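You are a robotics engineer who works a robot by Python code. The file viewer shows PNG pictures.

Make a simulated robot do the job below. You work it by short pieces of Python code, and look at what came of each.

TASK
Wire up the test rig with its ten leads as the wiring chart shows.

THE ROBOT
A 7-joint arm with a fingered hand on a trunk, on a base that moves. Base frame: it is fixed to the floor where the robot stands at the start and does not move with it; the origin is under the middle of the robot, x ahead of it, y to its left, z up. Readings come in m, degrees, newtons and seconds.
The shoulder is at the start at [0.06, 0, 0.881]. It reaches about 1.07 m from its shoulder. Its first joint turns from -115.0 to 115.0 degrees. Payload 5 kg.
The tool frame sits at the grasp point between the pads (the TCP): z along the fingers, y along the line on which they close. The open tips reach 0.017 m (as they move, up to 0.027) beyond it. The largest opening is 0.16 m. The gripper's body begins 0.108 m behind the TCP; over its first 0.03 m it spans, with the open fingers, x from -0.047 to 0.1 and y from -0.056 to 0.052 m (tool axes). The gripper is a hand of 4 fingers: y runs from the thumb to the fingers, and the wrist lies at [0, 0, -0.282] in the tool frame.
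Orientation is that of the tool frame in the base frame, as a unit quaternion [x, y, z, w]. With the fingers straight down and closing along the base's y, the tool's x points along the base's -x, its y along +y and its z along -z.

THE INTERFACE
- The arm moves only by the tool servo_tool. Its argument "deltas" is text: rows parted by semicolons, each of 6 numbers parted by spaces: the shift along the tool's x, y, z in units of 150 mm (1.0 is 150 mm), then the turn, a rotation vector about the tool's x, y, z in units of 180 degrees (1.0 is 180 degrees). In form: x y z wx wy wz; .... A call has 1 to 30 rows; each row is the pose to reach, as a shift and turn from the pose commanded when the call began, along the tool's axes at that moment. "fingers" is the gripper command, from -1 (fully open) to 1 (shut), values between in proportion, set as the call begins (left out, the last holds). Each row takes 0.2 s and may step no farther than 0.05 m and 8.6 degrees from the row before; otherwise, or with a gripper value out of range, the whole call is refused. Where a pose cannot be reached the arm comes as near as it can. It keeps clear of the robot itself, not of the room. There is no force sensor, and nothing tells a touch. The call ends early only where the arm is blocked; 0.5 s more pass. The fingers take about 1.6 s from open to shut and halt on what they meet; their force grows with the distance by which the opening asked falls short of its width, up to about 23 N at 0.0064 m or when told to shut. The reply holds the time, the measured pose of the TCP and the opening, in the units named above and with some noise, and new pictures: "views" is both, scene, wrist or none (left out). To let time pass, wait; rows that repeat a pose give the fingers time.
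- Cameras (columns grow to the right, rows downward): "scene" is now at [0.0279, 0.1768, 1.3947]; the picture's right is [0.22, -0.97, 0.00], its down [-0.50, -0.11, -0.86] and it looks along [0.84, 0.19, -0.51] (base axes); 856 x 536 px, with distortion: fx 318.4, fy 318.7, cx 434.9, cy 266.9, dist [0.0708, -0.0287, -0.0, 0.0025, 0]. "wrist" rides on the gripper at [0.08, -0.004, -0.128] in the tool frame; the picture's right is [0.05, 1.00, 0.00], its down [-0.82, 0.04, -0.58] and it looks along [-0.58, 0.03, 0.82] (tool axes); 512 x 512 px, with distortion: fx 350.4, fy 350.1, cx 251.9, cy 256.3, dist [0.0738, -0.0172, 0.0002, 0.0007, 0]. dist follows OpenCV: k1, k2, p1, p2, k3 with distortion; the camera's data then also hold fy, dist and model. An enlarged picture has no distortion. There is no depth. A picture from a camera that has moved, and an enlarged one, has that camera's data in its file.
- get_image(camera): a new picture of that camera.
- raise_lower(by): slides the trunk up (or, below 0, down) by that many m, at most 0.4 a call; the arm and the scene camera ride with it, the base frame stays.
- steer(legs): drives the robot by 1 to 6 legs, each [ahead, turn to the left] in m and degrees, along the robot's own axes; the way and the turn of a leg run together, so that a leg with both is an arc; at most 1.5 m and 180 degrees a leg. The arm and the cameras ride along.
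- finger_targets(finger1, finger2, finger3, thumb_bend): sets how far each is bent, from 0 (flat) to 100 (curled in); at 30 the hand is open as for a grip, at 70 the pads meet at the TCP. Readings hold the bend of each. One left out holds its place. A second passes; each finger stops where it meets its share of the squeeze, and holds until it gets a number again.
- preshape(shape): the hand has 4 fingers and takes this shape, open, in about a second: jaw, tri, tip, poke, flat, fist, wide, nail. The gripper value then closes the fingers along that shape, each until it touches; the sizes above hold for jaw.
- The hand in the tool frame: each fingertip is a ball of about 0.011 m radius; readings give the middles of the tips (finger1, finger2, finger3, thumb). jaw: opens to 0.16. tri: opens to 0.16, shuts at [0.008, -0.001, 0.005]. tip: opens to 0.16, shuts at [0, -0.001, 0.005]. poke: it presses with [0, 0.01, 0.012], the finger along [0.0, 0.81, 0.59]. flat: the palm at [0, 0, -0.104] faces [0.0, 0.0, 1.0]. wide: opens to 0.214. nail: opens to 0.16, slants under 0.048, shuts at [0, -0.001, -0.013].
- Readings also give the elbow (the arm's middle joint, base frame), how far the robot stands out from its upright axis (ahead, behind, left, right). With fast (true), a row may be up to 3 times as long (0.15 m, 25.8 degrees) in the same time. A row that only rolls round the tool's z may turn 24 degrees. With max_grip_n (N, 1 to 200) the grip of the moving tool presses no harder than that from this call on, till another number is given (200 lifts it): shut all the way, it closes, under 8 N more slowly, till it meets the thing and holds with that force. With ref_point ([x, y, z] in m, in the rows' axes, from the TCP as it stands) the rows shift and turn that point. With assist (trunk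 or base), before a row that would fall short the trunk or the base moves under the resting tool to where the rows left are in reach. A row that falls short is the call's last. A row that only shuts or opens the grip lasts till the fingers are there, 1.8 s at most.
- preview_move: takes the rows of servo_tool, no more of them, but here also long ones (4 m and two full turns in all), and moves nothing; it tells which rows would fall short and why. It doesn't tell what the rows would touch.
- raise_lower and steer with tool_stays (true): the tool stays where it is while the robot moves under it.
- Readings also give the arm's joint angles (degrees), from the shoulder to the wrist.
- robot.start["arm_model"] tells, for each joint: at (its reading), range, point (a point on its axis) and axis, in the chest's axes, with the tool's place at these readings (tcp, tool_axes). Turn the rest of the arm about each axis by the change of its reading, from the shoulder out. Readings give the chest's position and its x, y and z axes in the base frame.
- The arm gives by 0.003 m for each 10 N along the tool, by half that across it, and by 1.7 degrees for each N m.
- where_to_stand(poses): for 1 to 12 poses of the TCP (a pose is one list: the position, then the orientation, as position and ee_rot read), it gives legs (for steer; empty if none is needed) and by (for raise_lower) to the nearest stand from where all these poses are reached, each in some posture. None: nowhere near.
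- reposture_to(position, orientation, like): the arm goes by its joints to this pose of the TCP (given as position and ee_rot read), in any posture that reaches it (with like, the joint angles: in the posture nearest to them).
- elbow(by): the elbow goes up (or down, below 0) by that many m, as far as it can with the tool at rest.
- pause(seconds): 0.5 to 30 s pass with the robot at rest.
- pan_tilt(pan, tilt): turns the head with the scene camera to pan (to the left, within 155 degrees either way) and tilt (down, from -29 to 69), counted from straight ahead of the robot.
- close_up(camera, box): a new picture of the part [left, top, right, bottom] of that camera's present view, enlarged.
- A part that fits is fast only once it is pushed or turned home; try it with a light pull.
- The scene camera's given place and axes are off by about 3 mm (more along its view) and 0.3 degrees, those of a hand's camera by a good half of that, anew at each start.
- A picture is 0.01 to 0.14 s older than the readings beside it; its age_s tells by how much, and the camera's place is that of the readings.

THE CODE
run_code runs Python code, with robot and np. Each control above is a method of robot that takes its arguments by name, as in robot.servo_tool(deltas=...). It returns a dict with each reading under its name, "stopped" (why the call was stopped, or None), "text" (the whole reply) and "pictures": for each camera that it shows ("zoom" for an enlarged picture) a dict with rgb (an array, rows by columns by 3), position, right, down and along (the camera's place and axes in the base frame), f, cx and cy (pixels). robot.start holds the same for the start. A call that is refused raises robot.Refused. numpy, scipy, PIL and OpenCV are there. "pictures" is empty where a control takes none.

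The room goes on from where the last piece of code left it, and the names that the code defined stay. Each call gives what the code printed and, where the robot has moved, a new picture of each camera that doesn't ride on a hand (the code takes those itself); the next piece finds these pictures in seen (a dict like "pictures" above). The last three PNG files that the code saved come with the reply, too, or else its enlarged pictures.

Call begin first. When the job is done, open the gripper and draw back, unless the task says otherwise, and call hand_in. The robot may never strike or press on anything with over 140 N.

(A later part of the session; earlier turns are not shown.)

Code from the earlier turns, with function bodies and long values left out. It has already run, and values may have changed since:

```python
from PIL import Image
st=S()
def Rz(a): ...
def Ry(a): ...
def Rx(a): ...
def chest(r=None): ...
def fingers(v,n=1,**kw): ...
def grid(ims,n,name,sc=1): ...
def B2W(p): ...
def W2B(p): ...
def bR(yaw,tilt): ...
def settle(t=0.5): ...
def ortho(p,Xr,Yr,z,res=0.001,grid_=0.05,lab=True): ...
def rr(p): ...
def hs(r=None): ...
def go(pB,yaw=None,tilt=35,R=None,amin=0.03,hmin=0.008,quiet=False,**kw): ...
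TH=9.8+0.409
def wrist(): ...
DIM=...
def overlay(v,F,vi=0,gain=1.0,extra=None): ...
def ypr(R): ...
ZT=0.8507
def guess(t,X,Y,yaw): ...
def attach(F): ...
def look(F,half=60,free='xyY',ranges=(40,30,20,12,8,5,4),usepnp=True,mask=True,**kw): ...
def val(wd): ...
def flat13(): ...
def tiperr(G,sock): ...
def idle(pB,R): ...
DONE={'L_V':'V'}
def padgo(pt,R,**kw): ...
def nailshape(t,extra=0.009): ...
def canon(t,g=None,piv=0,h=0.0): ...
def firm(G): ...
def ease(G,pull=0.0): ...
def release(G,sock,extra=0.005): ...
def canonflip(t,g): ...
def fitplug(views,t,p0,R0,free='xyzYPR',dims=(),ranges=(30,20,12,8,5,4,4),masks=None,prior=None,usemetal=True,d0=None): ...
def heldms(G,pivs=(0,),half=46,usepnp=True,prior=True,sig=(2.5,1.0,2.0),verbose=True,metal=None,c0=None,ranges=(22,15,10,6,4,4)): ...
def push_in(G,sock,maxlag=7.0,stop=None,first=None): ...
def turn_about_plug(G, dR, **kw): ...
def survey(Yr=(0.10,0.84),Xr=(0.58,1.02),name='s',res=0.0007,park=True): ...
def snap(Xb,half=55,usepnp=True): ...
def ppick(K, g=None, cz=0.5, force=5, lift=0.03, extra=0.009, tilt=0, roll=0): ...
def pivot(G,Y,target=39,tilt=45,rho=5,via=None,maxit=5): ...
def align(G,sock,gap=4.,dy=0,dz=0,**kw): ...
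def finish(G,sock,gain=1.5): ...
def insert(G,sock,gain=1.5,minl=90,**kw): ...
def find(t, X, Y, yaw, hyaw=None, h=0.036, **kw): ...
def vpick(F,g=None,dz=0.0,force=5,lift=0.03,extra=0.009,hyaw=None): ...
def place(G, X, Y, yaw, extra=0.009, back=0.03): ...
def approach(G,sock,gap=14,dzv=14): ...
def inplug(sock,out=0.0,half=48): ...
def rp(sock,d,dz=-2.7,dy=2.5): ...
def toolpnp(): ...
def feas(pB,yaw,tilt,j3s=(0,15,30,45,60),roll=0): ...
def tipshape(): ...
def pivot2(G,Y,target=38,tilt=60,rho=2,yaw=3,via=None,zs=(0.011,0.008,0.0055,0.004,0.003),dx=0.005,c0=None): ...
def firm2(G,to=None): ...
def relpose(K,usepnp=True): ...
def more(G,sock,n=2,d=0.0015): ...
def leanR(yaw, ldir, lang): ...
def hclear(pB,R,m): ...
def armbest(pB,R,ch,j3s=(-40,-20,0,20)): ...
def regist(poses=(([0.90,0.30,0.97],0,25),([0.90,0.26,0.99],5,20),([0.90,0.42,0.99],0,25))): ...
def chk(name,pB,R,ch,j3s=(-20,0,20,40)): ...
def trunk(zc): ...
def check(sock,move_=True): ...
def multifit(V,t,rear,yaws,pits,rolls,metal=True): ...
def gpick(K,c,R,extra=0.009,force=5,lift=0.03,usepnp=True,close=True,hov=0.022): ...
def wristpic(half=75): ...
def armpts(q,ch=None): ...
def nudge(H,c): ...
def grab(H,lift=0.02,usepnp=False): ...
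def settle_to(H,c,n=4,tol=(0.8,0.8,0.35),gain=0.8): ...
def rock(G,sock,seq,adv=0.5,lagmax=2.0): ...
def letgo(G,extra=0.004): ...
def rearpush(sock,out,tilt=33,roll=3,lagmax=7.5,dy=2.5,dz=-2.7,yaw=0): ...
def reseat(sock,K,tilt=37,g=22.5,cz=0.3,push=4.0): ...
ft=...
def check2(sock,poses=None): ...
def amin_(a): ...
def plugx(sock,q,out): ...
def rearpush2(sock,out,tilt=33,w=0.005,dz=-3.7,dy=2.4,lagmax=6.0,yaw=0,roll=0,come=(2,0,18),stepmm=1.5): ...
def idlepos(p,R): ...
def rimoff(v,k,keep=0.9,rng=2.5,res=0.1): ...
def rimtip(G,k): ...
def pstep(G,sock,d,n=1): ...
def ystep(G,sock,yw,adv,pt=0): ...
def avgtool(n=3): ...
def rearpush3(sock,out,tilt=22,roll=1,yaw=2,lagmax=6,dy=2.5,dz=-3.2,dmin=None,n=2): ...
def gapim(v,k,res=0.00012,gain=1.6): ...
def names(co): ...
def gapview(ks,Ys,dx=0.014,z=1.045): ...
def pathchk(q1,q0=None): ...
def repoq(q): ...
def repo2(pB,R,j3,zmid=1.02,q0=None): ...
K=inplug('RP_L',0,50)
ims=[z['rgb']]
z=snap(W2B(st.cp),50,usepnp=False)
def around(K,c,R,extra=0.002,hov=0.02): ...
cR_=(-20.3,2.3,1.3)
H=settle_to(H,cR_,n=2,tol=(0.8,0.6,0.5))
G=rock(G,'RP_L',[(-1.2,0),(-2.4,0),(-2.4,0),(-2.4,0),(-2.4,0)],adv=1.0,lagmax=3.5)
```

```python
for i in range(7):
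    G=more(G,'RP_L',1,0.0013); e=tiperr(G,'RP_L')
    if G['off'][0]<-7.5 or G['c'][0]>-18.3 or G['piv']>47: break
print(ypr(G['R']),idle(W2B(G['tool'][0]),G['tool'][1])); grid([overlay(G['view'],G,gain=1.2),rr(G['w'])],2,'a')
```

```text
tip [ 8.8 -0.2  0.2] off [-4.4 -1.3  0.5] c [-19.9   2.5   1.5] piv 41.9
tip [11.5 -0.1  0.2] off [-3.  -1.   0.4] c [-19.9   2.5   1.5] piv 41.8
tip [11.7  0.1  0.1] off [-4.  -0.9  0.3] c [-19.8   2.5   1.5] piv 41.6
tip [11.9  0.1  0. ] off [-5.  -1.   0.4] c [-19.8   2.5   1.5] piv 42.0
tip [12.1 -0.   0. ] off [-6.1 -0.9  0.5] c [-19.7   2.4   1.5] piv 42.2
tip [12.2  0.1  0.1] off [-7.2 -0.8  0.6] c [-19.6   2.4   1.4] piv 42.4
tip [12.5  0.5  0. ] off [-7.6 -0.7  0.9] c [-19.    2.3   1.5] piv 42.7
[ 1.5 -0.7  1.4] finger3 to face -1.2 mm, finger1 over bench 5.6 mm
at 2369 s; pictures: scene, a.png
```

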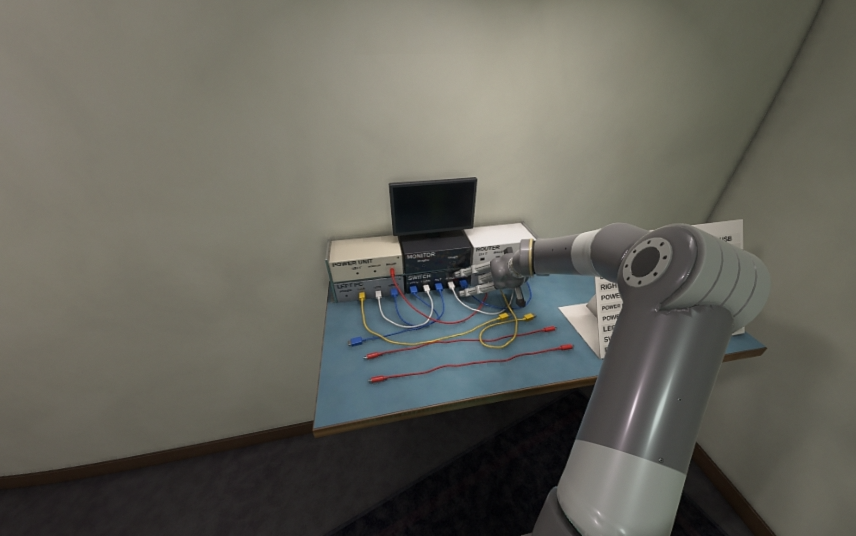

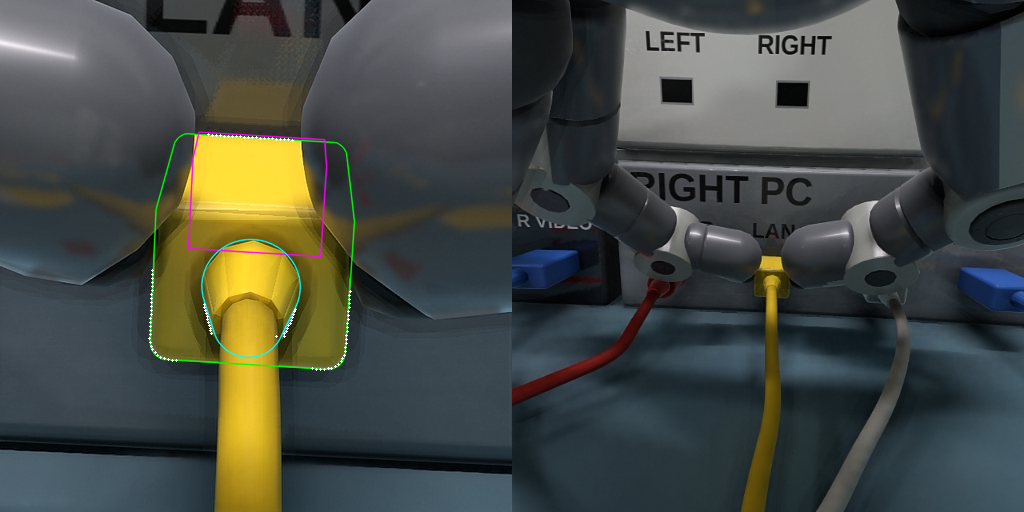

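```python
def release2(G,sock,pull=1.0):
    ease(G,pull); K=heldms(G,verbose=False); print('after light pull',np.round(tiperr(K,sock),1),np.round(K['off'],1)); ease(K,-0.3)
    fingers(val(DIM[G['t']]['W']/1000+0.001),1,max_grip_n=200); flat13()
    pp=W2B(st.cp); go(pp+[-0.010,0,0.014],step=0.005,hmin=-0.03,quiet=True); go(pp+[-0.04,0,0.05],step=0.012,hmin=-0.03,quiet=True)
release2(G,'RP_L'); go([0.93,0.2832,0.935],0,15,quiet=True,hmin=0.002); fingers(val(0.04),max_grip_n=200); flat13()
K=inplug('RP_L',0,50); grid([overlay(K['view'],K,gain=1.2),rr(K['w'])],2,'a')
```

```text
after light pull [12.5  0.2  0.2] [ 0.6 -0.3  0.9]
L front [0.9937 0.2835 0.8745] yaw,pitchup,roll [ 0.5 -1.7  0.9] med 0.17 inl 173/173
RP_L front vs face mm [ 0.4  0.2 -0.3]
at 2384 s; pictures: scene, a.png
```

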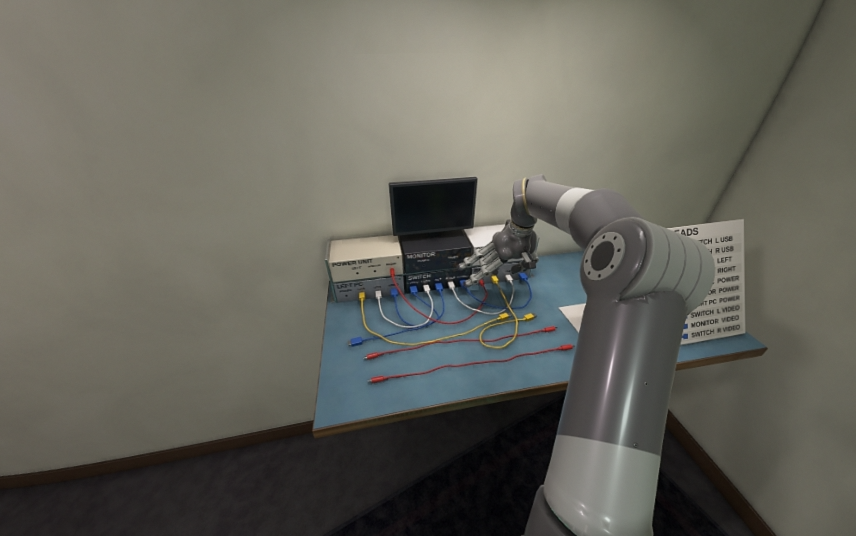

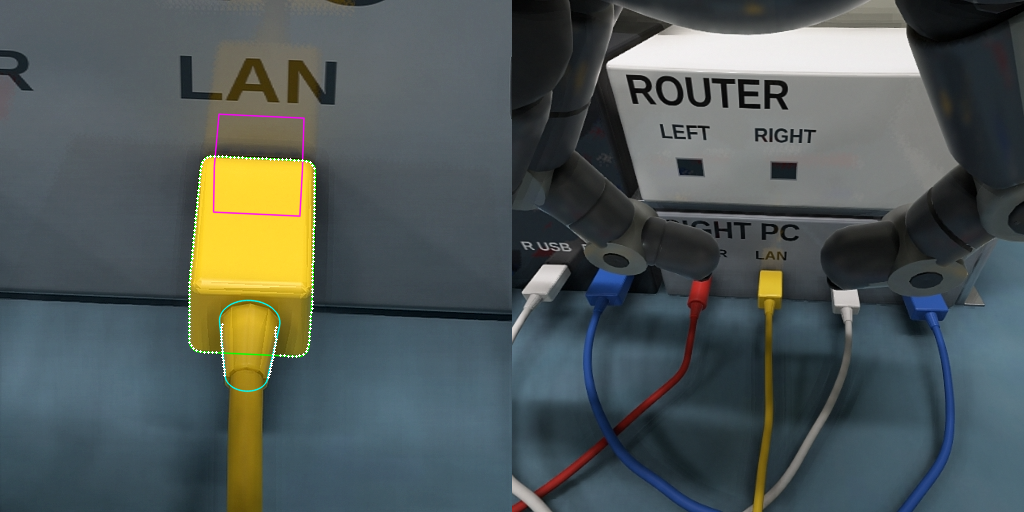

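```python
DONE['RP_L']='L'
go([0.92,0.36,0.97],0,18,quiet=True)
K,ims=check2('S_O'); grid(ims,2,'a'); print(np.round(st.r['joint angles']))
for tl in (36,40): chk('S_O %d'%tl,[0.971,0.47,0.876],bR(1,tl),chest(),(10,25,40))
```

```text
V front [0.9927 0.4681 0.8744] yaw,pitchup,roll [-0.8  3.3  0.2] med 0.24 inl 402/404
S_O [-0.6  0.3 -0.4]
[  36.   35.   40.   82.  -37.   67. -124.]
S_O 36  | 10: j4 100 j5 -10 j6 18 j7 -95 ri100 | 25: j4 100 j5 -33 j6 20 j7 -76 ri100 | 40: j4 100 j5 -55 j6 25 j7 -62 ri100 hand-chart 0.294
S_O 40  | 10: j4 103 j5 -8 j6 10 j7 -93 ri109 | 25: j4 103 j5 -42 j6 13 j7 -64 ri109 | 40: j4 103 j5 -66 j6 19 j7 -48 ri109 hand-chart 0.293
at 2390 s; pictures: scene, a.png
```

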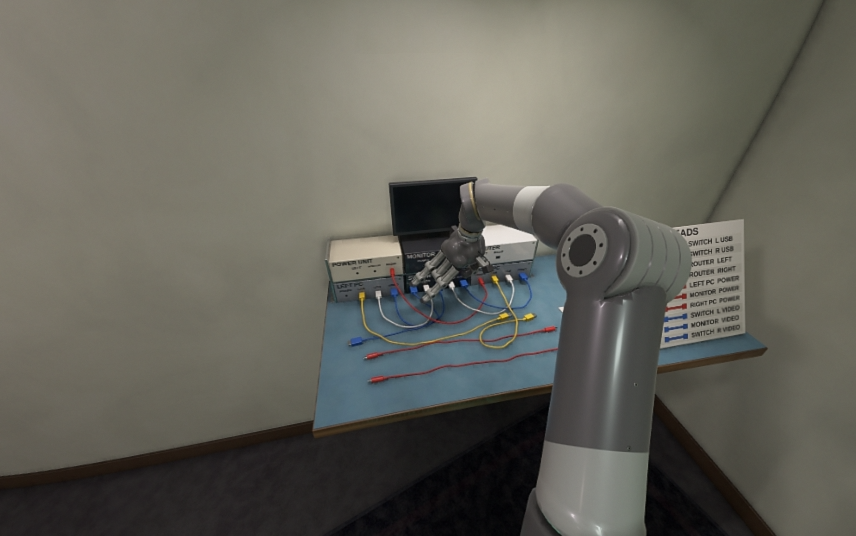

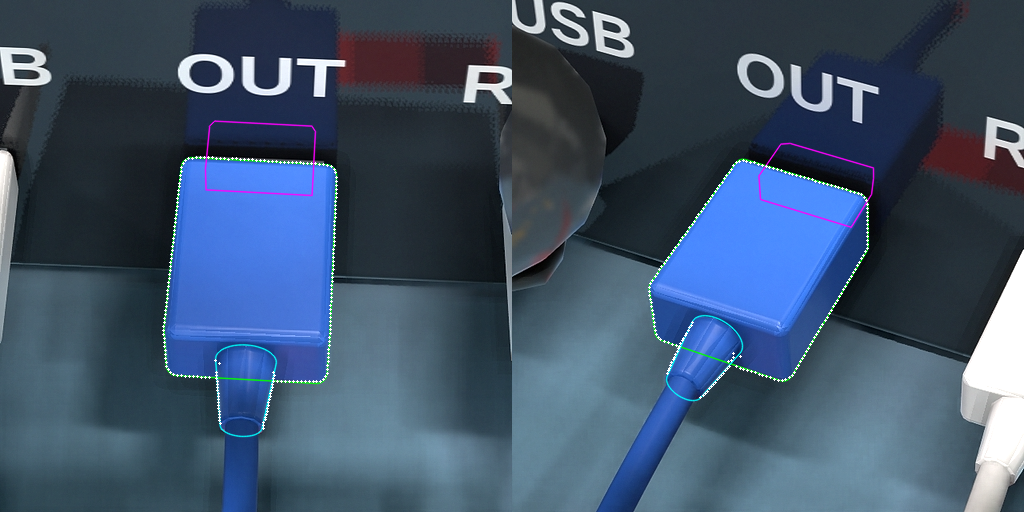

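```python
cV=(-22.8,2.3,0.6)
go([0.925,0.468,0.93],2,38,hmin=0.0,quiet=True)
H=around(K,cV,bR(1.8,40),extra=-0.003); H=settle_to(H,cV,n=2,tol=(0.8,0.6,0.5)); print(idle(W2B(st.cp),st.cR),np.round(st.r['joint angles']))
ims=[overlay(H['view'],H,gain=1.3)]
assert H['inl']>100 and np.abs(H['c']-cV).max()<1.2
fingers(1,2,max_grip_n=200); flat13(); hs()
G=heldms(H,(0,-3),sig=(1,1,1),ranges=(12,8,6,4,4)); print(np.round(tiperr(G,'S_O'),1))
G=rock(G,'S_O',[(-0.5,-1.5),(-1,-3),(-1,-3),(-1,-3),(-1,-3)],adv=1.2,lagmax=4); print(idle(W2B(G['tool'][0]),G['tool'][1])); grid(ims+[overlay(G['view'],G,gain=1.3),rr(G['w'])],3,'a')
```

```text
ypr [-1.   3.1 -0.2] inl 163/163 c [-22.1   2.2   0.4] piv 36.8 side -2.9 roll 0.3 off [ 0.4  0.3 -0.2] pnp 2
finger3 to face 1.0 mm, finger1 over bench 6.4 mm [ 22.  29.  22. 104. -36.  11. -70.]
w 0.1347 bend [0.0, 72.0, 0.0, 58.0] [[0.0295, 0.1275, -0.0168], [-0.0003, 0.0169, -0.011], [-0.0306, 0.126, -0.0156], [-0.0003, -0.0185, -0.0129]]
ypr [-1.4  4.2 -0.9] inl 143/146 c [-22.4   1.6   1.1] piv 35.8 side -3.3 roll 1.0 off [-0.2  0.1 -0. ] pnp 2
[ 7.5 -0.   0.5]
  yw -0.5 pt -1.5 s 0.0 tip [ 7.9 -0.1  0.3] ypr [-2.1  2.6 -1.4] c [-22.4   1.6   1.2] piv 36.2 off [0.1 0.2 0.2]
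  yw -1.0 pt -3.0 s 1.2 tip [ 7.7 -0.1  0.4] ypr [-2.2  2.7 -1.4] c [-22.4   1.6   1.1] piv 34.2 off [-1.3 -0.  -0.5]
  yw -1.0 pt -3.0 s 2.4 tip [ 7.7 -0.1  0.4] ypr [-2.2  2.6 -1.5] c [-22.4   1.6   1.1] piv 34.2 off [-2.4 -0.1 -0.5]
  yw -1.0 pt -3.0 s 3.6 tip [8.  0.1 0.4] ypr [-1.   3.6 -1.3] c [-20.3   1.6   1.6] piv 33.1 off [-1.4 -0.5 -0.4]
slip
finger3 to face -1.8 mm, finger1 over bench 9.6 mm
at 2410 s; pictures: scene, a.png
```

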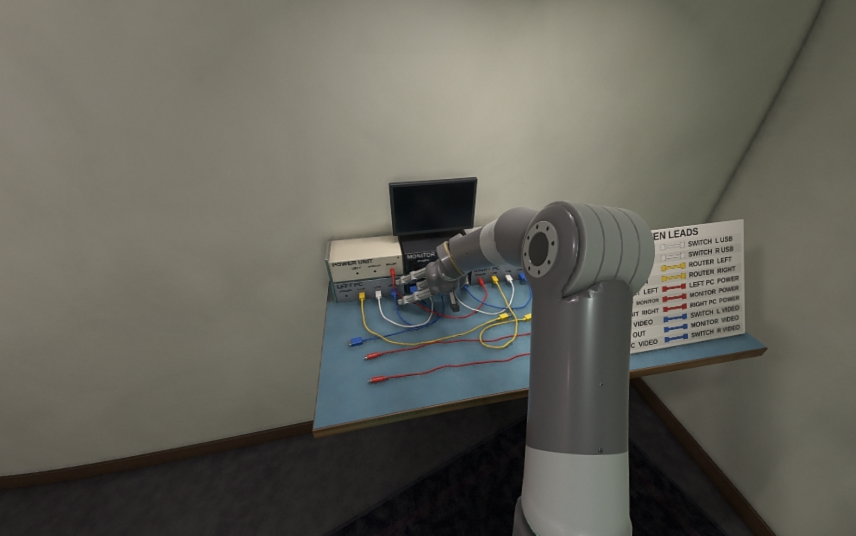

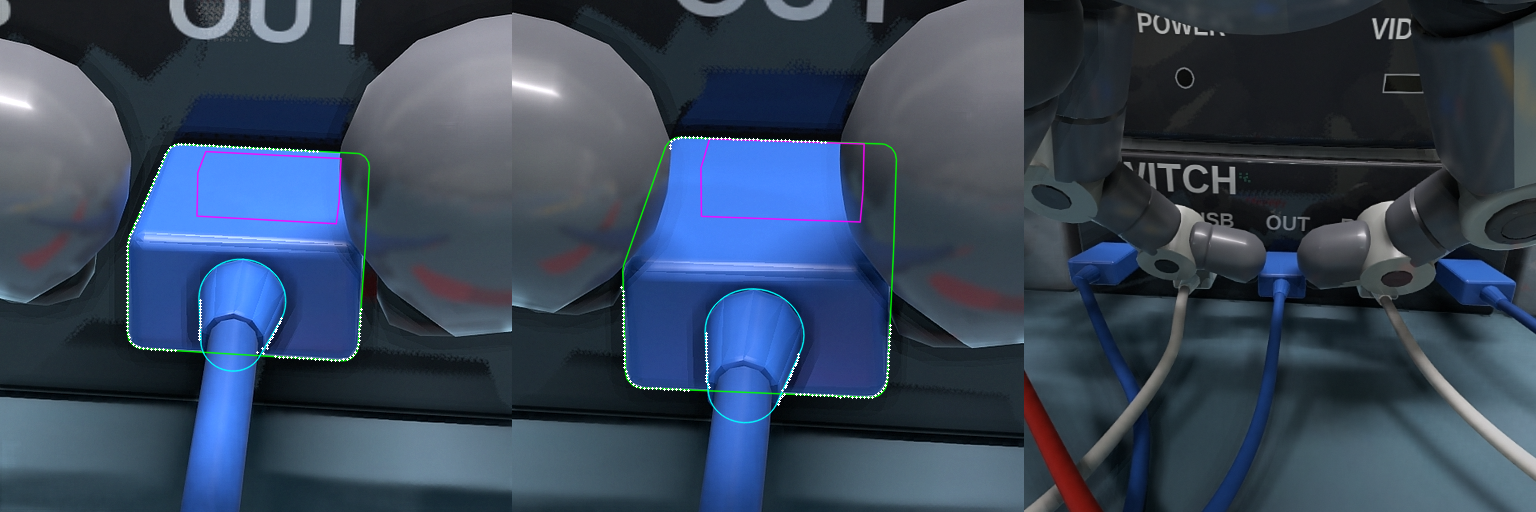

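```python
ease(G,-0.3); fingers(val(0.019),1,max_grip_n=200); flat13(); pp=W2B(st.cp); go(pp+[-0.010,0,0.014],step=0.005,hmin=-0.03,quiet=True); go(pp+[-0.04,0,0.05],step=0.012,hmin=-0.03,quiet=True)
K,ims=check2('S_O'); 
for k in ('S_LU','S_RU'): K2,i2=check2(k); ims+=i2
grid(ims,3,'a')
```

```text
V front [0.9929 0.4682 0.8746] yaw,pitchup,roll [-1.   3.2 -0.7] med 0.33 inl 394/403
S_O [-0.4  0.4 -0.2]
U front [0.9932 0.5079 0.8747] yaw,pitchup,roll [ 2.1  2.6 -0.1] med 0.23 inl 353/355
S_LU [-0.2  0.  -0.1]
U front [0.9934 0.4281 0.8747] yaw,pitchup,roll [ 0.4  2.9 -0.3] med 0.16 inl 353/358
S_RU [ 0.   0.4 -0.2]
at 2429 s; pictures: scene, a.png
```

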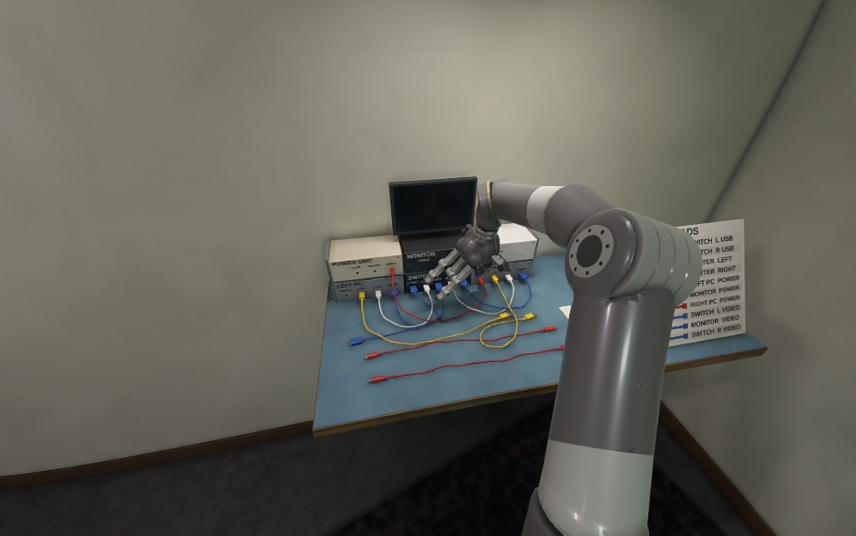

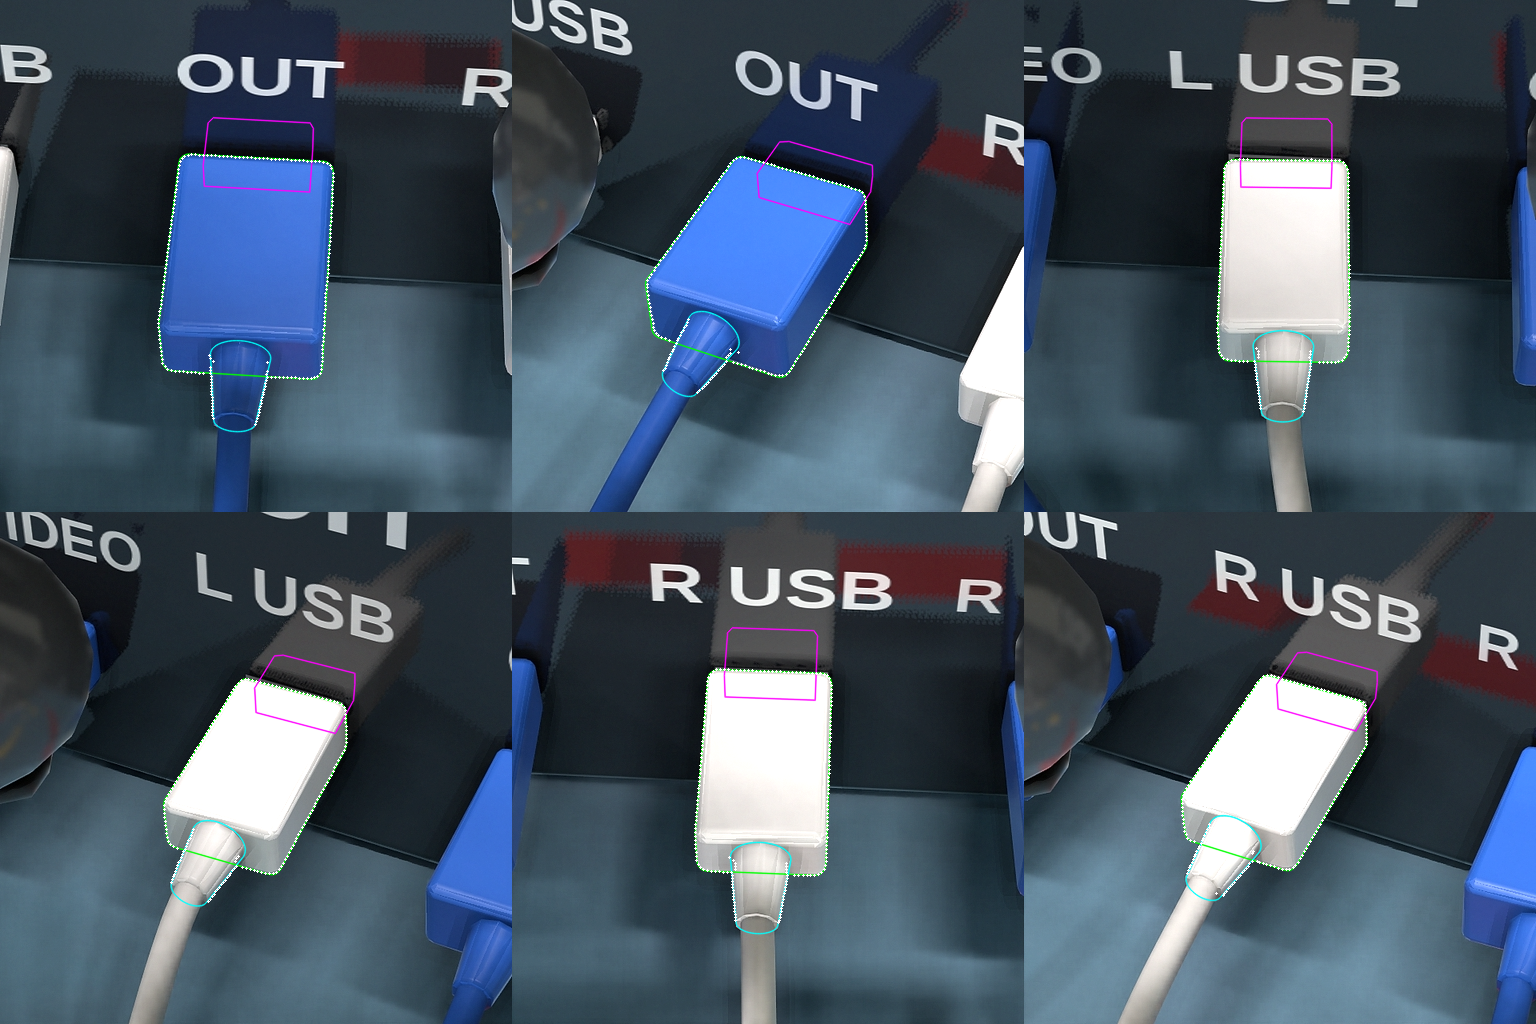

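```python
go([0.88,0.38,0.99],0,10,quiet=True); fingers(val(0.15),max_grip_n=200); flat13()
go([0.84,0.31,1.0],0,0); settle(); w=wrist()
im=ortho(w,(0.72,1.0),(0.12,0.50),ZT+0.005,0.0004,0.02); Image.fromarray(im).save('a.png')
```

```text
at [0.8406 0.3113 1.0005] q [  37.   31.   28.   73.  -43.   96. -128.] arm ('chart', 0.15) err [0.6 1.3 0.5]
at 2439 s; pictures: scene, a.png
```

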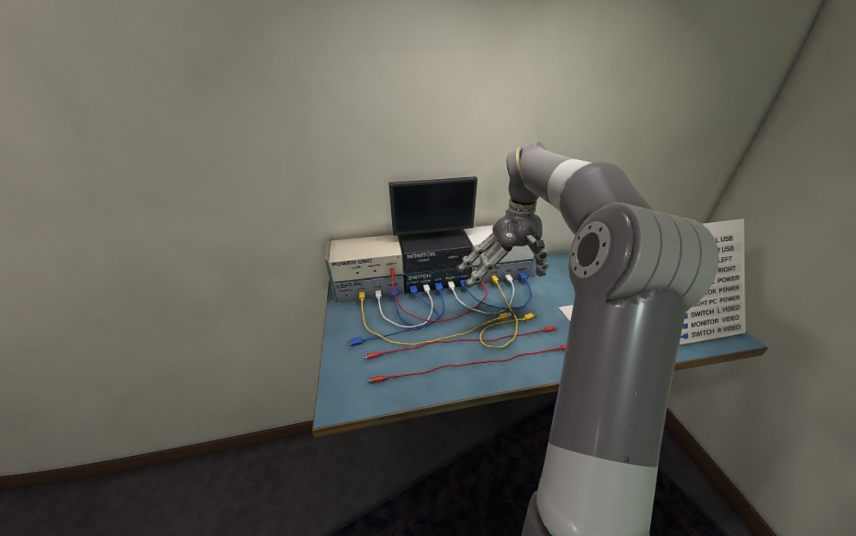

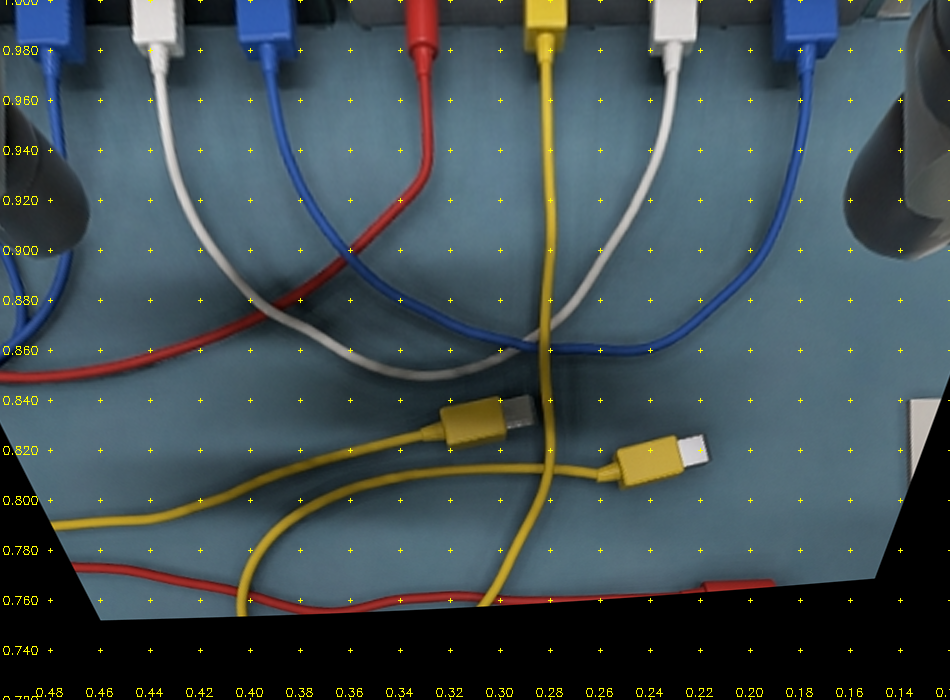

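```python
def bRr(yaw,tilt,rho): return Rz(TH+yaw)@Rx(rho)@Ry(-tilt)@np.diag([-1.,1,-1])
fingers(val(0.024),3,max_grip_n=200); flat13()
Rp_=bRr(-80,41,6.5); pp=np.array([0.832,0.319,0.858]); print(idlepos(pp,Rp_)); chk('pick',pp,Rp_,chest(),(0,15,30,45))
go([0.82,0.32,0.98],-45,15,step=0.02); go([0.828,0.322,0.93],R=bRr(-80,30,6.5),step=0.015,hmin=0.0)
go([0.831,0.320,0.897],R=bRr(-80,30,6.5),step=0.015,hmin=-0.005)
F=look(guess('L',0.833,0.299,-80),66,ranges=(50,35,25,15,10,6,4),usepnp=False); grid([overlay(F['view'],F,gain=1.2),rr(F['w'])],2,'a')
```

```text
[array([0.9516, 0.374 , 0.8657]), array([0.8514, 0.33  , 0.8688]), array([0.9541, 0.3289, 0.9045]), array([0.8052, 0.3235, 0.8656])]
pick  | 0: j4 107 j5 -73 j6 55 j7 18 ta114 | 15: j4 107 j5 -81 j6 61 j7 20 ta114 | 30: j4 107 j5 -89 j6 68 j7 21 ta114 | 45: j4 107 j5 -99 j6 77 j7 20 ta114 hand-chart 0.196
at [0.8185 0.3196 0.981 ] q [ 32.  17.  22.  95. -36.  67. -68.] arm ('chart', 0.184) err [-1.5 -0.4  1. ]
at [0.8275 0.3214 0.9302] q [ 15.  20.  11. 103. -58.  60.  -4.] arm ('rig', 0.179) err [-0.5 -0.6  0.2]
at [0.83   0.3202 0.8966] q [ 16.  22.  12. 104. -60.  57.   1.] arm ('rig', 0.165) err [-1.   0.2 -0.4]
L front [0.8326 0.2979 0.8572] yaw,pitchup,roll [-78.2  -0.    0. ] med 0.31 inl 197/205
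at 2449 s; pictures: scene, a.png
```

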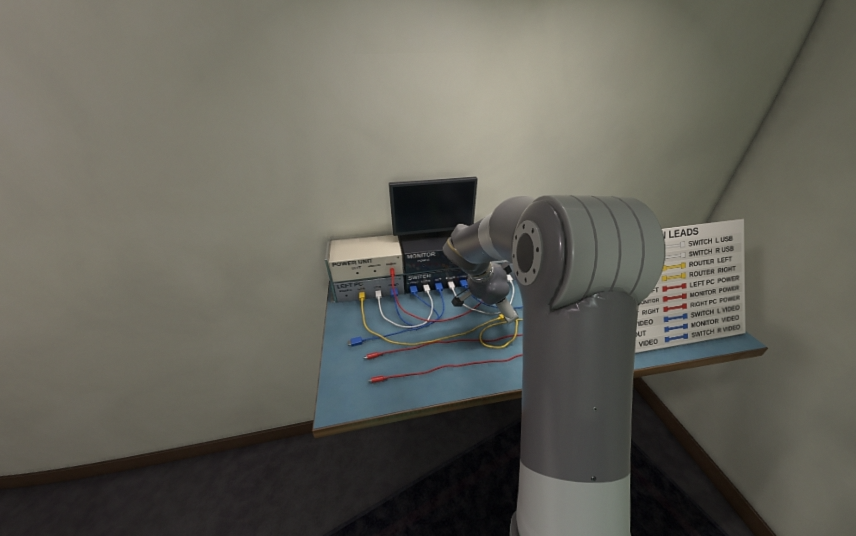

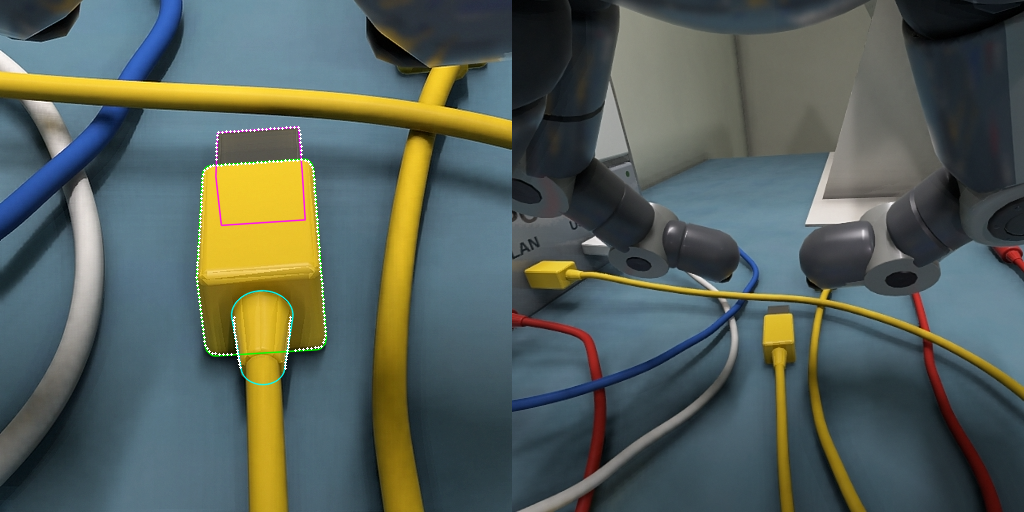

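```python
cL=(-19.8,2.4,1.2)
H=gpick(F,cL,bRr(-82.5,41,6.5),usepnp=False,close=False,extra=0.004); H=settle_to(H,cL); print(np.round(st.r['joint angles']),idlepos(W2B(st.cp),st.cR)); hs(); grid([overlay(H['view'],H,gain=1.2),rr(H['w'])],2,'a')
```

```text
grasp err [-0.4 -0.5  0.5] 0
ypr [-78.4  -0.1  -0.1] inl 163/165 c [-19.8   1.    0.5] piv 41.4 side 4.1 roll 6.8 off [ 0.1 -1.2  1.5] pnp 0
ypr [-78.4   0.   -0.2] inl 160/164 c [-19.5   2.    0.6] piv 41.3 side 4.0 roll 6.8 off [ 0.5 -0.9  1. ] pnp 0
ypr [-78.3  -0.1  -0.2] inl 162/166 c [-19.6   2.3   1.7] piv 41.4 side 4.1 roll 6.7 off [-0.8 -0.  -0.1] pnp 0
ypr [-78.3  -0.1  -0.1] inl 160/165 c [-19.7   2.4   0.9] piv 41.3 side 4.1 roll 6.8 off [-0.6 -1.5  0.6] pnp 0
[  6.  28.   7. 107. -76.  60.  21.] [array([0.9496, 0.3653, 0.8624]), array([0.8496, 0.3284, 0.8683]), array([0.9512, 0.3202, 0.9019]), array([0.8073, 0.3245, 0.8669])]
w 0.019 bend [2.0, 71.0, 2.0, 56.0] [[0.0298, 0.1228, -0.013], [0.0005, 0.0202, -0.0108], [-0.0301, 0.123, -0.0135], [-0.0005, -0.0221, -0.0145]]
at 2459 s; pictures: scene, a.png
```

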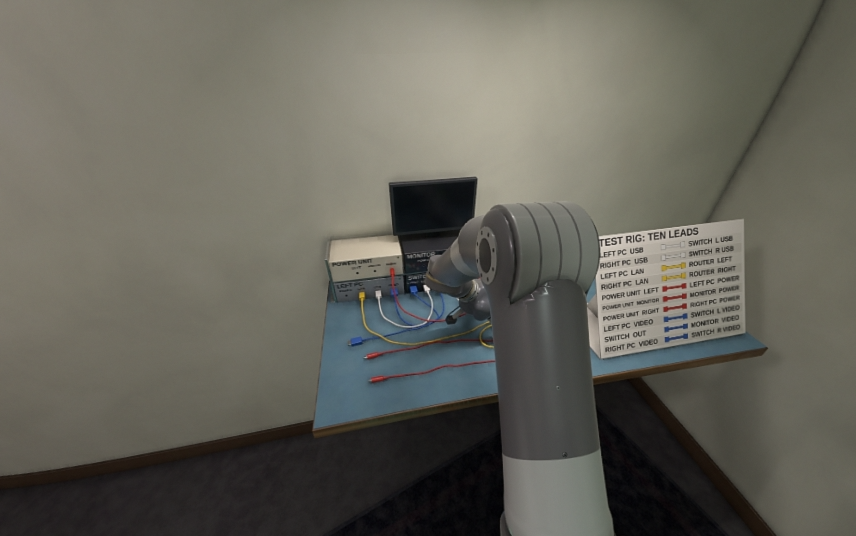

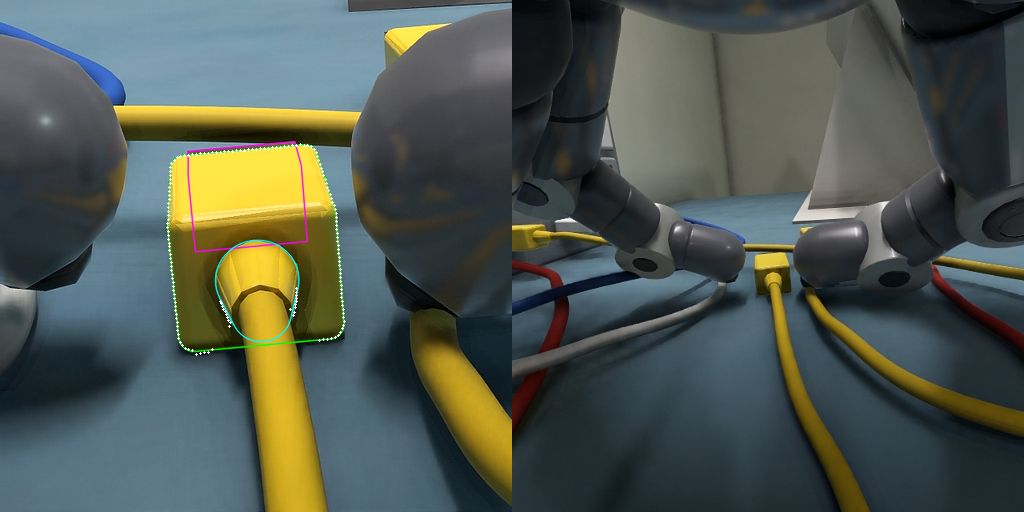

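```python
fingers(1,3,max_grip_n=5); hs()
G=heldms(H,(0,-4),half=48,usepnp=False,prior=False,sig=(1.2,1.2,1.2),ranges=(18,12,8,5,4,4)); ims=[overlay(G['view'],G,gain=1.2)]
fingers(1,3,max_grip_n=200); hs(); G=heldms(G,(0,-4),half=48,usepnp=False,prior=False,sig=(1.2,1.2,1.2),ranges=(18,12,8,5,4,4)); ims.append(overlay(G['view'],G,gain=1.2))
go(W2B(st.cp)+[-0.003,0.003,0.025],step=0.005,hmin=-0.03,quiet=True); flat13()
G=heldms(G,(0,-4),half=48,usepnp=False,prior=False,sig=(1.2,1.2,1.2),ranges=(18,12,8,5,4,4)); ims.append(overlay(G['view'],G,gain=1.2)); hs(); grid(ims,3,'a')
```

```text
w 0.0064 bend [9.0, 73.0, 20.0, 58.0] [[0.03, 0.1156, -0.0064], [-0.0004, 0.0133, -0.0111], [-0.0302, 0.1041, 0.0], [0.0002, -0.0181, -0.0144]]
ypr [-82.2  -0.2   1.3] inl 101/102 c [-21.1   2.8   1.9] piv 40.9 side 0.2 roll 5.8 off [ 0.2 -0.7  1.9] pnp 0
w 0.0048 bend [12.0, 73.0, 23.0, 59.0] [[0.0299, 0.1116, -0.005], [-0.0004, 0.0133, -0.0111], [-0.0308, 0.0988, 0.0035], [0.0004, -0.0181, -0.0131]]
ypr [-82.8  -0.3   3.2] inl 91/92 c [-21.4   2.7   2.1] piv 40.9 side -0.5 roll 4.2 off [ 0.8 -0.1  1.6] pnp 0
ypr [-82.9  -0.2   4.6] inl 77/78 c [-21.1   2.7   2.2] piv 41.1 side -0.6 roll 1.9 off [-0.2 -1.5 -1. ] pnp 0
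w 0.1321 bend [0.0, 73.0, 1.0, 59.0] [[0.0295, 0.1261, -0.016], [-0.0004, 0.0133, -0.0111], [-0.0295, 0.1265, -0.0157], [0.0001, -0.0165, -0.0133]]
at 2466 s; pictures: scene, a.png
```

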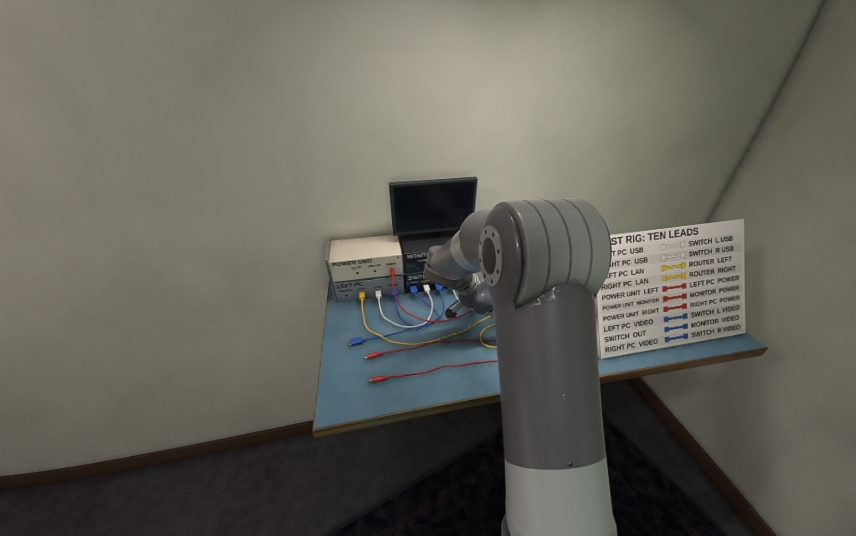

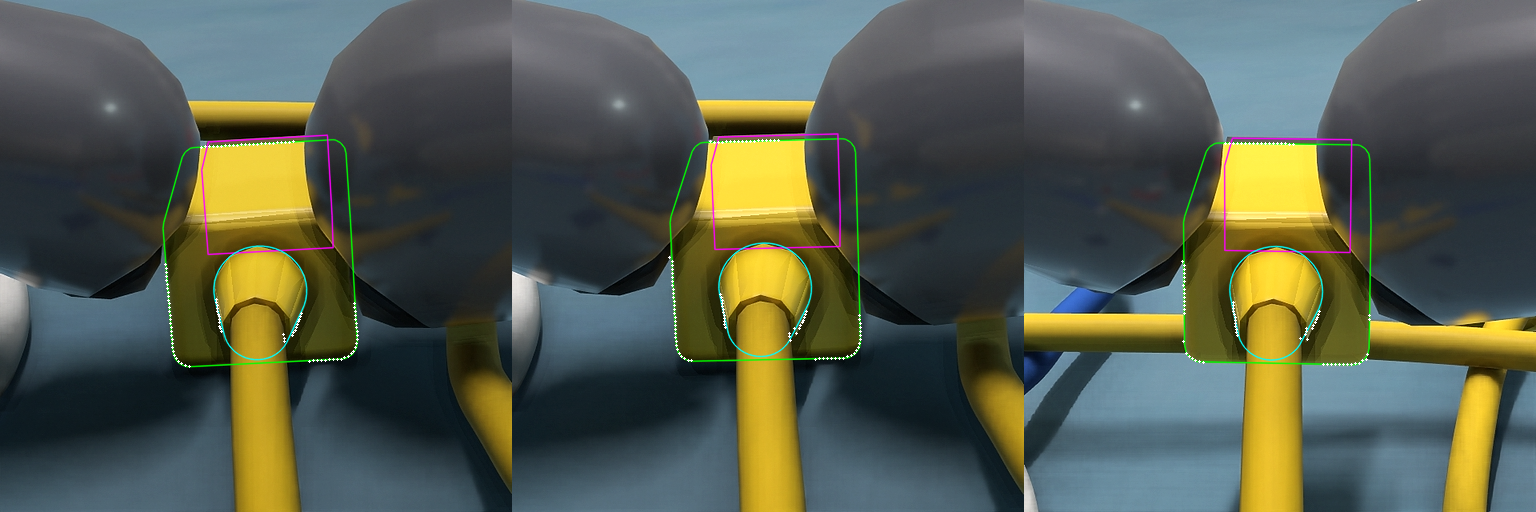

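```python
go([0.83,0.335,0.95],R=bRr(-75,38,4),step=0.015,hmin=-0.01,quiet=True); go([0.86,0.345,0.97],-35,36,step=0.015); go([0.91,0.335,0.965],0,41,step=0.015)
G=heldms(G,(0,-4),sig=(1,1,1))
G=approach(G,'R_L',dzv=6); G=align(G,'R_L',gap=4,yaw=0.8); st.G=G
grid([overlay(G['view'],G,gain=1.1),rr(G['w'])],2,'a'); print(np.round(st.r['joint angles']),idle(W2B(st.cp),st.cR))
```

```text
at [0.8602 0.346  0.9702] q [ 22.  12.  16. 110. -48.  36. -43.] arm ('rig', 0.216) err [0.2 1.  0.2]
at [0.9105 0.337  0.9656] q [  60.   22.   48.  107.  -17.   21. -105.] arm ('chart', 0.157) err [0.5 2.  0.6]
ypr [0.1 1.4 0.4] inl 107/108 c [-21.1   2.8   2.4] piv 39.7 side 0.3 roll -0.3 off [0.1 0.6 1.4] pnp 0
finger3 to face 1.3 mm, finger1 over bench 87.0 mm
ypr [0.5 0.3 0.2] inl 106/108 c [-21.    2.8   2.4] piv 39.9 side 0.7 roll -0.4 off [ 0.1  0.2 -0.4] pnp 2
tip [-13.9123   0.5713  -0.1254] q [  52.   27.   42.  100.  -22.   24. -102.]
ypr [0.7 0.2 0.1] inl 108/109 c [-21.1   2.8   2.3] piv 40.0 side 0.8 roll -0.4 off [ 1.6  0.4 -0.6] pnp 1
  tip [-2.44  0.14 -0.16]
[  50.   28.   41.   98.  -23.   25. -102.] finger3 to face 15.3 mm, finger1 over bench 86.9 mm
at 2477 s; pictures: scene, a.png
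```

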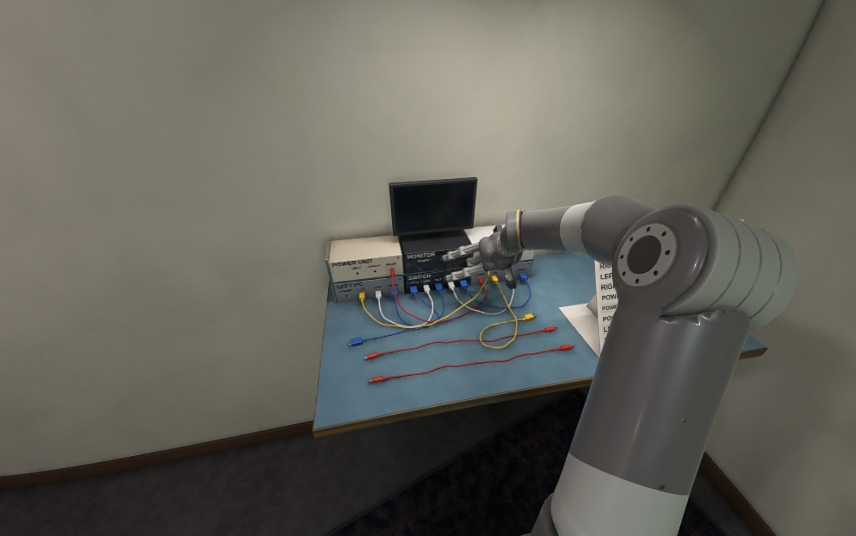

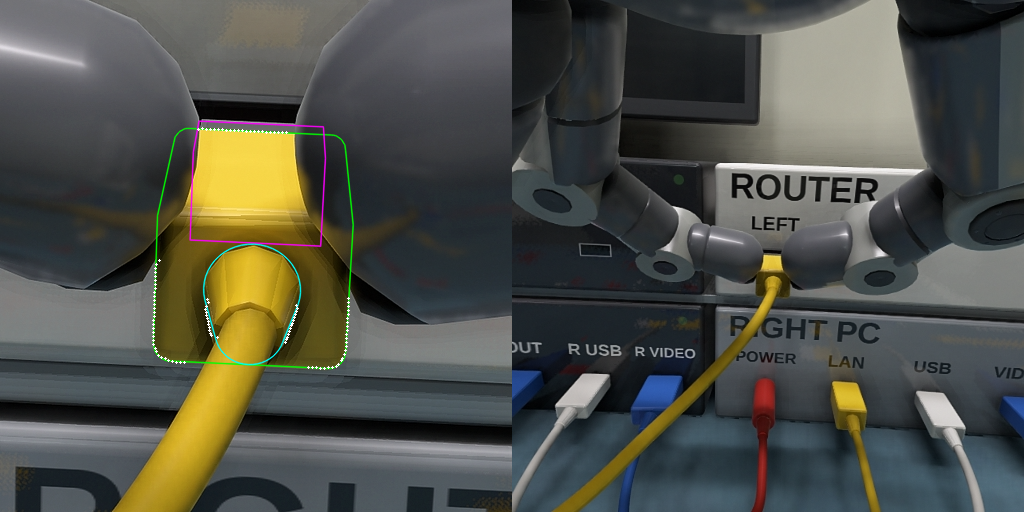

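```python
G['off'][0]=0.5
G=push_in(G,'R_L',maxlag=6.0); st.G=G; print(idle(W2B(G['tool'][0]),G['tool'][1])); grid([overlay(G['view'],G,gain=1.1),rr(G['w'])],2,'a')
```

```text
cmd 0.5 tip [-1.1 -0.2  0.5] ypr [0.6 0.1 0.2] c [-21.1   2.8   2.3] piv 40.0 inl 109/109 off [-0.   0.1  0.1]
  cmd 2.5 tip [ 1.7 -0.2  0.4] ypr [ 0.3  0.2 -0.1] c [-21.2   2.8   2.4] piv 39.9 inl 107/108 off [ 0.6  0.3 -0. ]
  cmd 4.5 tip [ 2.2 -0.2 -0. ] ypr [ 0.6 -0.8  0.4] c [-21.1   2.7   2.4] piv 40.8 inl 105/106 off [-0.7  0.   0.2]
  cmd 6.5 tip [ 2.9 -0.5  0.3] ypr [ 0.8 -0.8  0.6] c [-21.2   2.7   2.4] piv 40.7 inl 105/106 off [-2.1 -0.4  0.6]
  cmd 8.5 tip [ 5.2 -0.2  0.1] ypr [ 1.3 -1.2  1.2] c [-21.1   2.7   2.4] piv 41.3 inl 104/104 off [-1.7 -0.4  0.7]
  cmd 10.5 tip [ 7.4  0.2 -0.1] ypr [ 1.3 -2.   1.2] c [-21.    2.7   2.4] piv 42.1 inl 104/105 off [-1.4 -0.   1. ]
  cmd 12.5 tip [ 8.9  0.6 -0.1] ypr [ 1.5 -1.9  1.1] c [-21.1   2.7   2.4] piv 41.9 inl 103/103 off [-1.9  0.2  0.8]
  cmd 14.5 tip [ 8.  -0.4  0.2] ypr [ 1.6 -1.9  1.3] c [-21.    2.7   2.3] piv 41.8 inl 101/102 off [-4.8 -0.8  1.1]
  cmd 16.5 tip [ 9.7  0.1 -0.1] ypr [ 1.8 -1.8  1.2] c [-20.5   2.7   2.6] piv 41.7 inl 104/106 off [-4.5 -0.5  1. ]
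  cmd 18.5 tip [11.4 -0.3  0.1] ypr [ 1.7 -1.7  1. ] c [-20.6   2.6   2.7] piv 41.7 inl 105/106 off [-5.  -0.9  1.2]
  cmd 20.5 tip [13.7  0.3 -0.3] ypr [ 2.2 -2.   1.3] c [-20.7   2.6   2.7] piv 41.9 inl 106/107 off [-4.8 -0.5  1. ]
  cmd 22.5 tip [13.6  0.4 -0.2] ypr [ 2.  -2.1  1.3] c [-20.6   2.6   2.7] piv 42.0 inl 108/108 off [-6.7 -0.4  1.1]
home
finger3 to face -2.0 mm, finger1 over bench 88.7 mm
at 2491 s; pictures: scene, a.png
```

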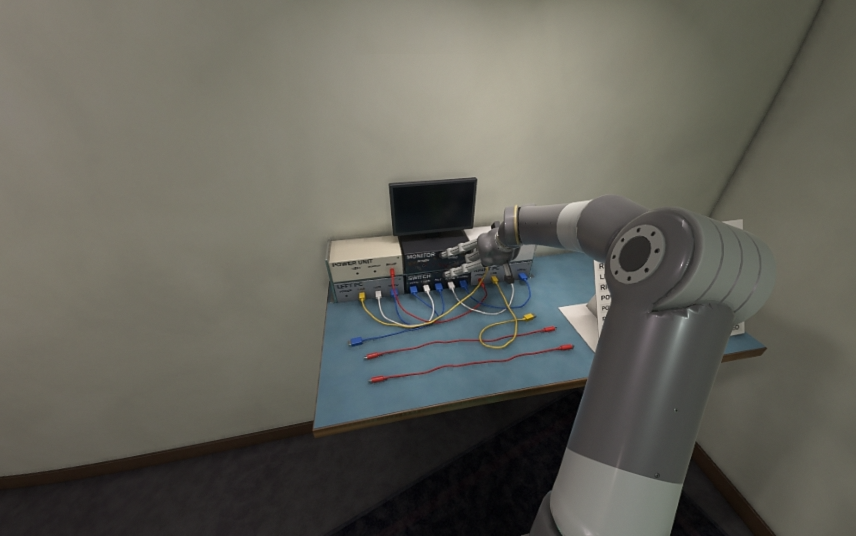

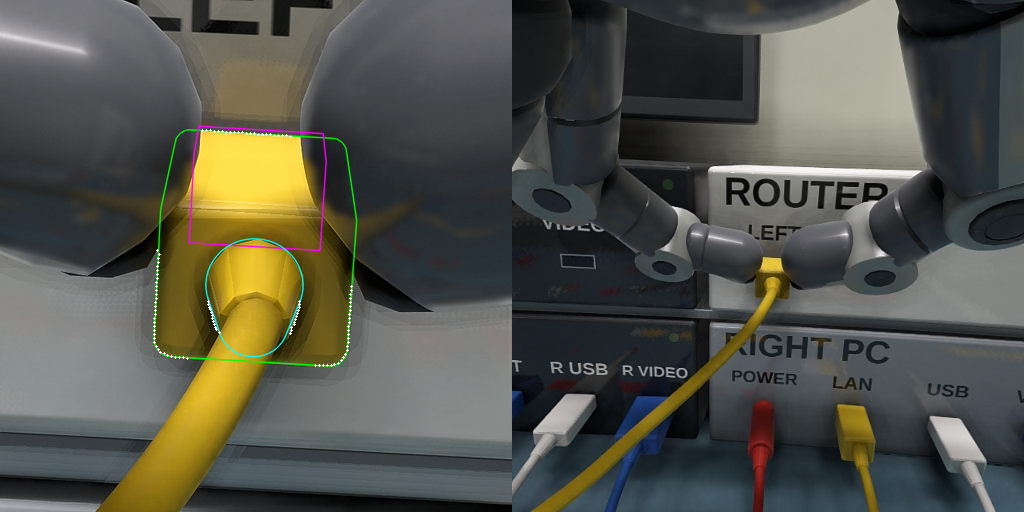

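```python
release2(G,'R_L'); go([0.925,0.315,1.01],0,18,quiet=True,hmin=0.002); fingers(val(0.05),max_grip_n=200); flat13()
K=inplug('R_L',0,50); grid([overlay(K['view'],K,gain=1.1),rr(K['w'])],2,'a')
```

```text
after light pull [13.   0.1 -0. ] [ 0.  -0.3  0.9]
L front [0.9934 0.3271 0.9528] yaw,pitchup,roll [ 1.2 -1.6  1. ] med 0.29 inl 168/168
R_L front vs face mm [ 0.1 -0.3 -0.2]
at 2502 s; pictures: scene, a.png
```

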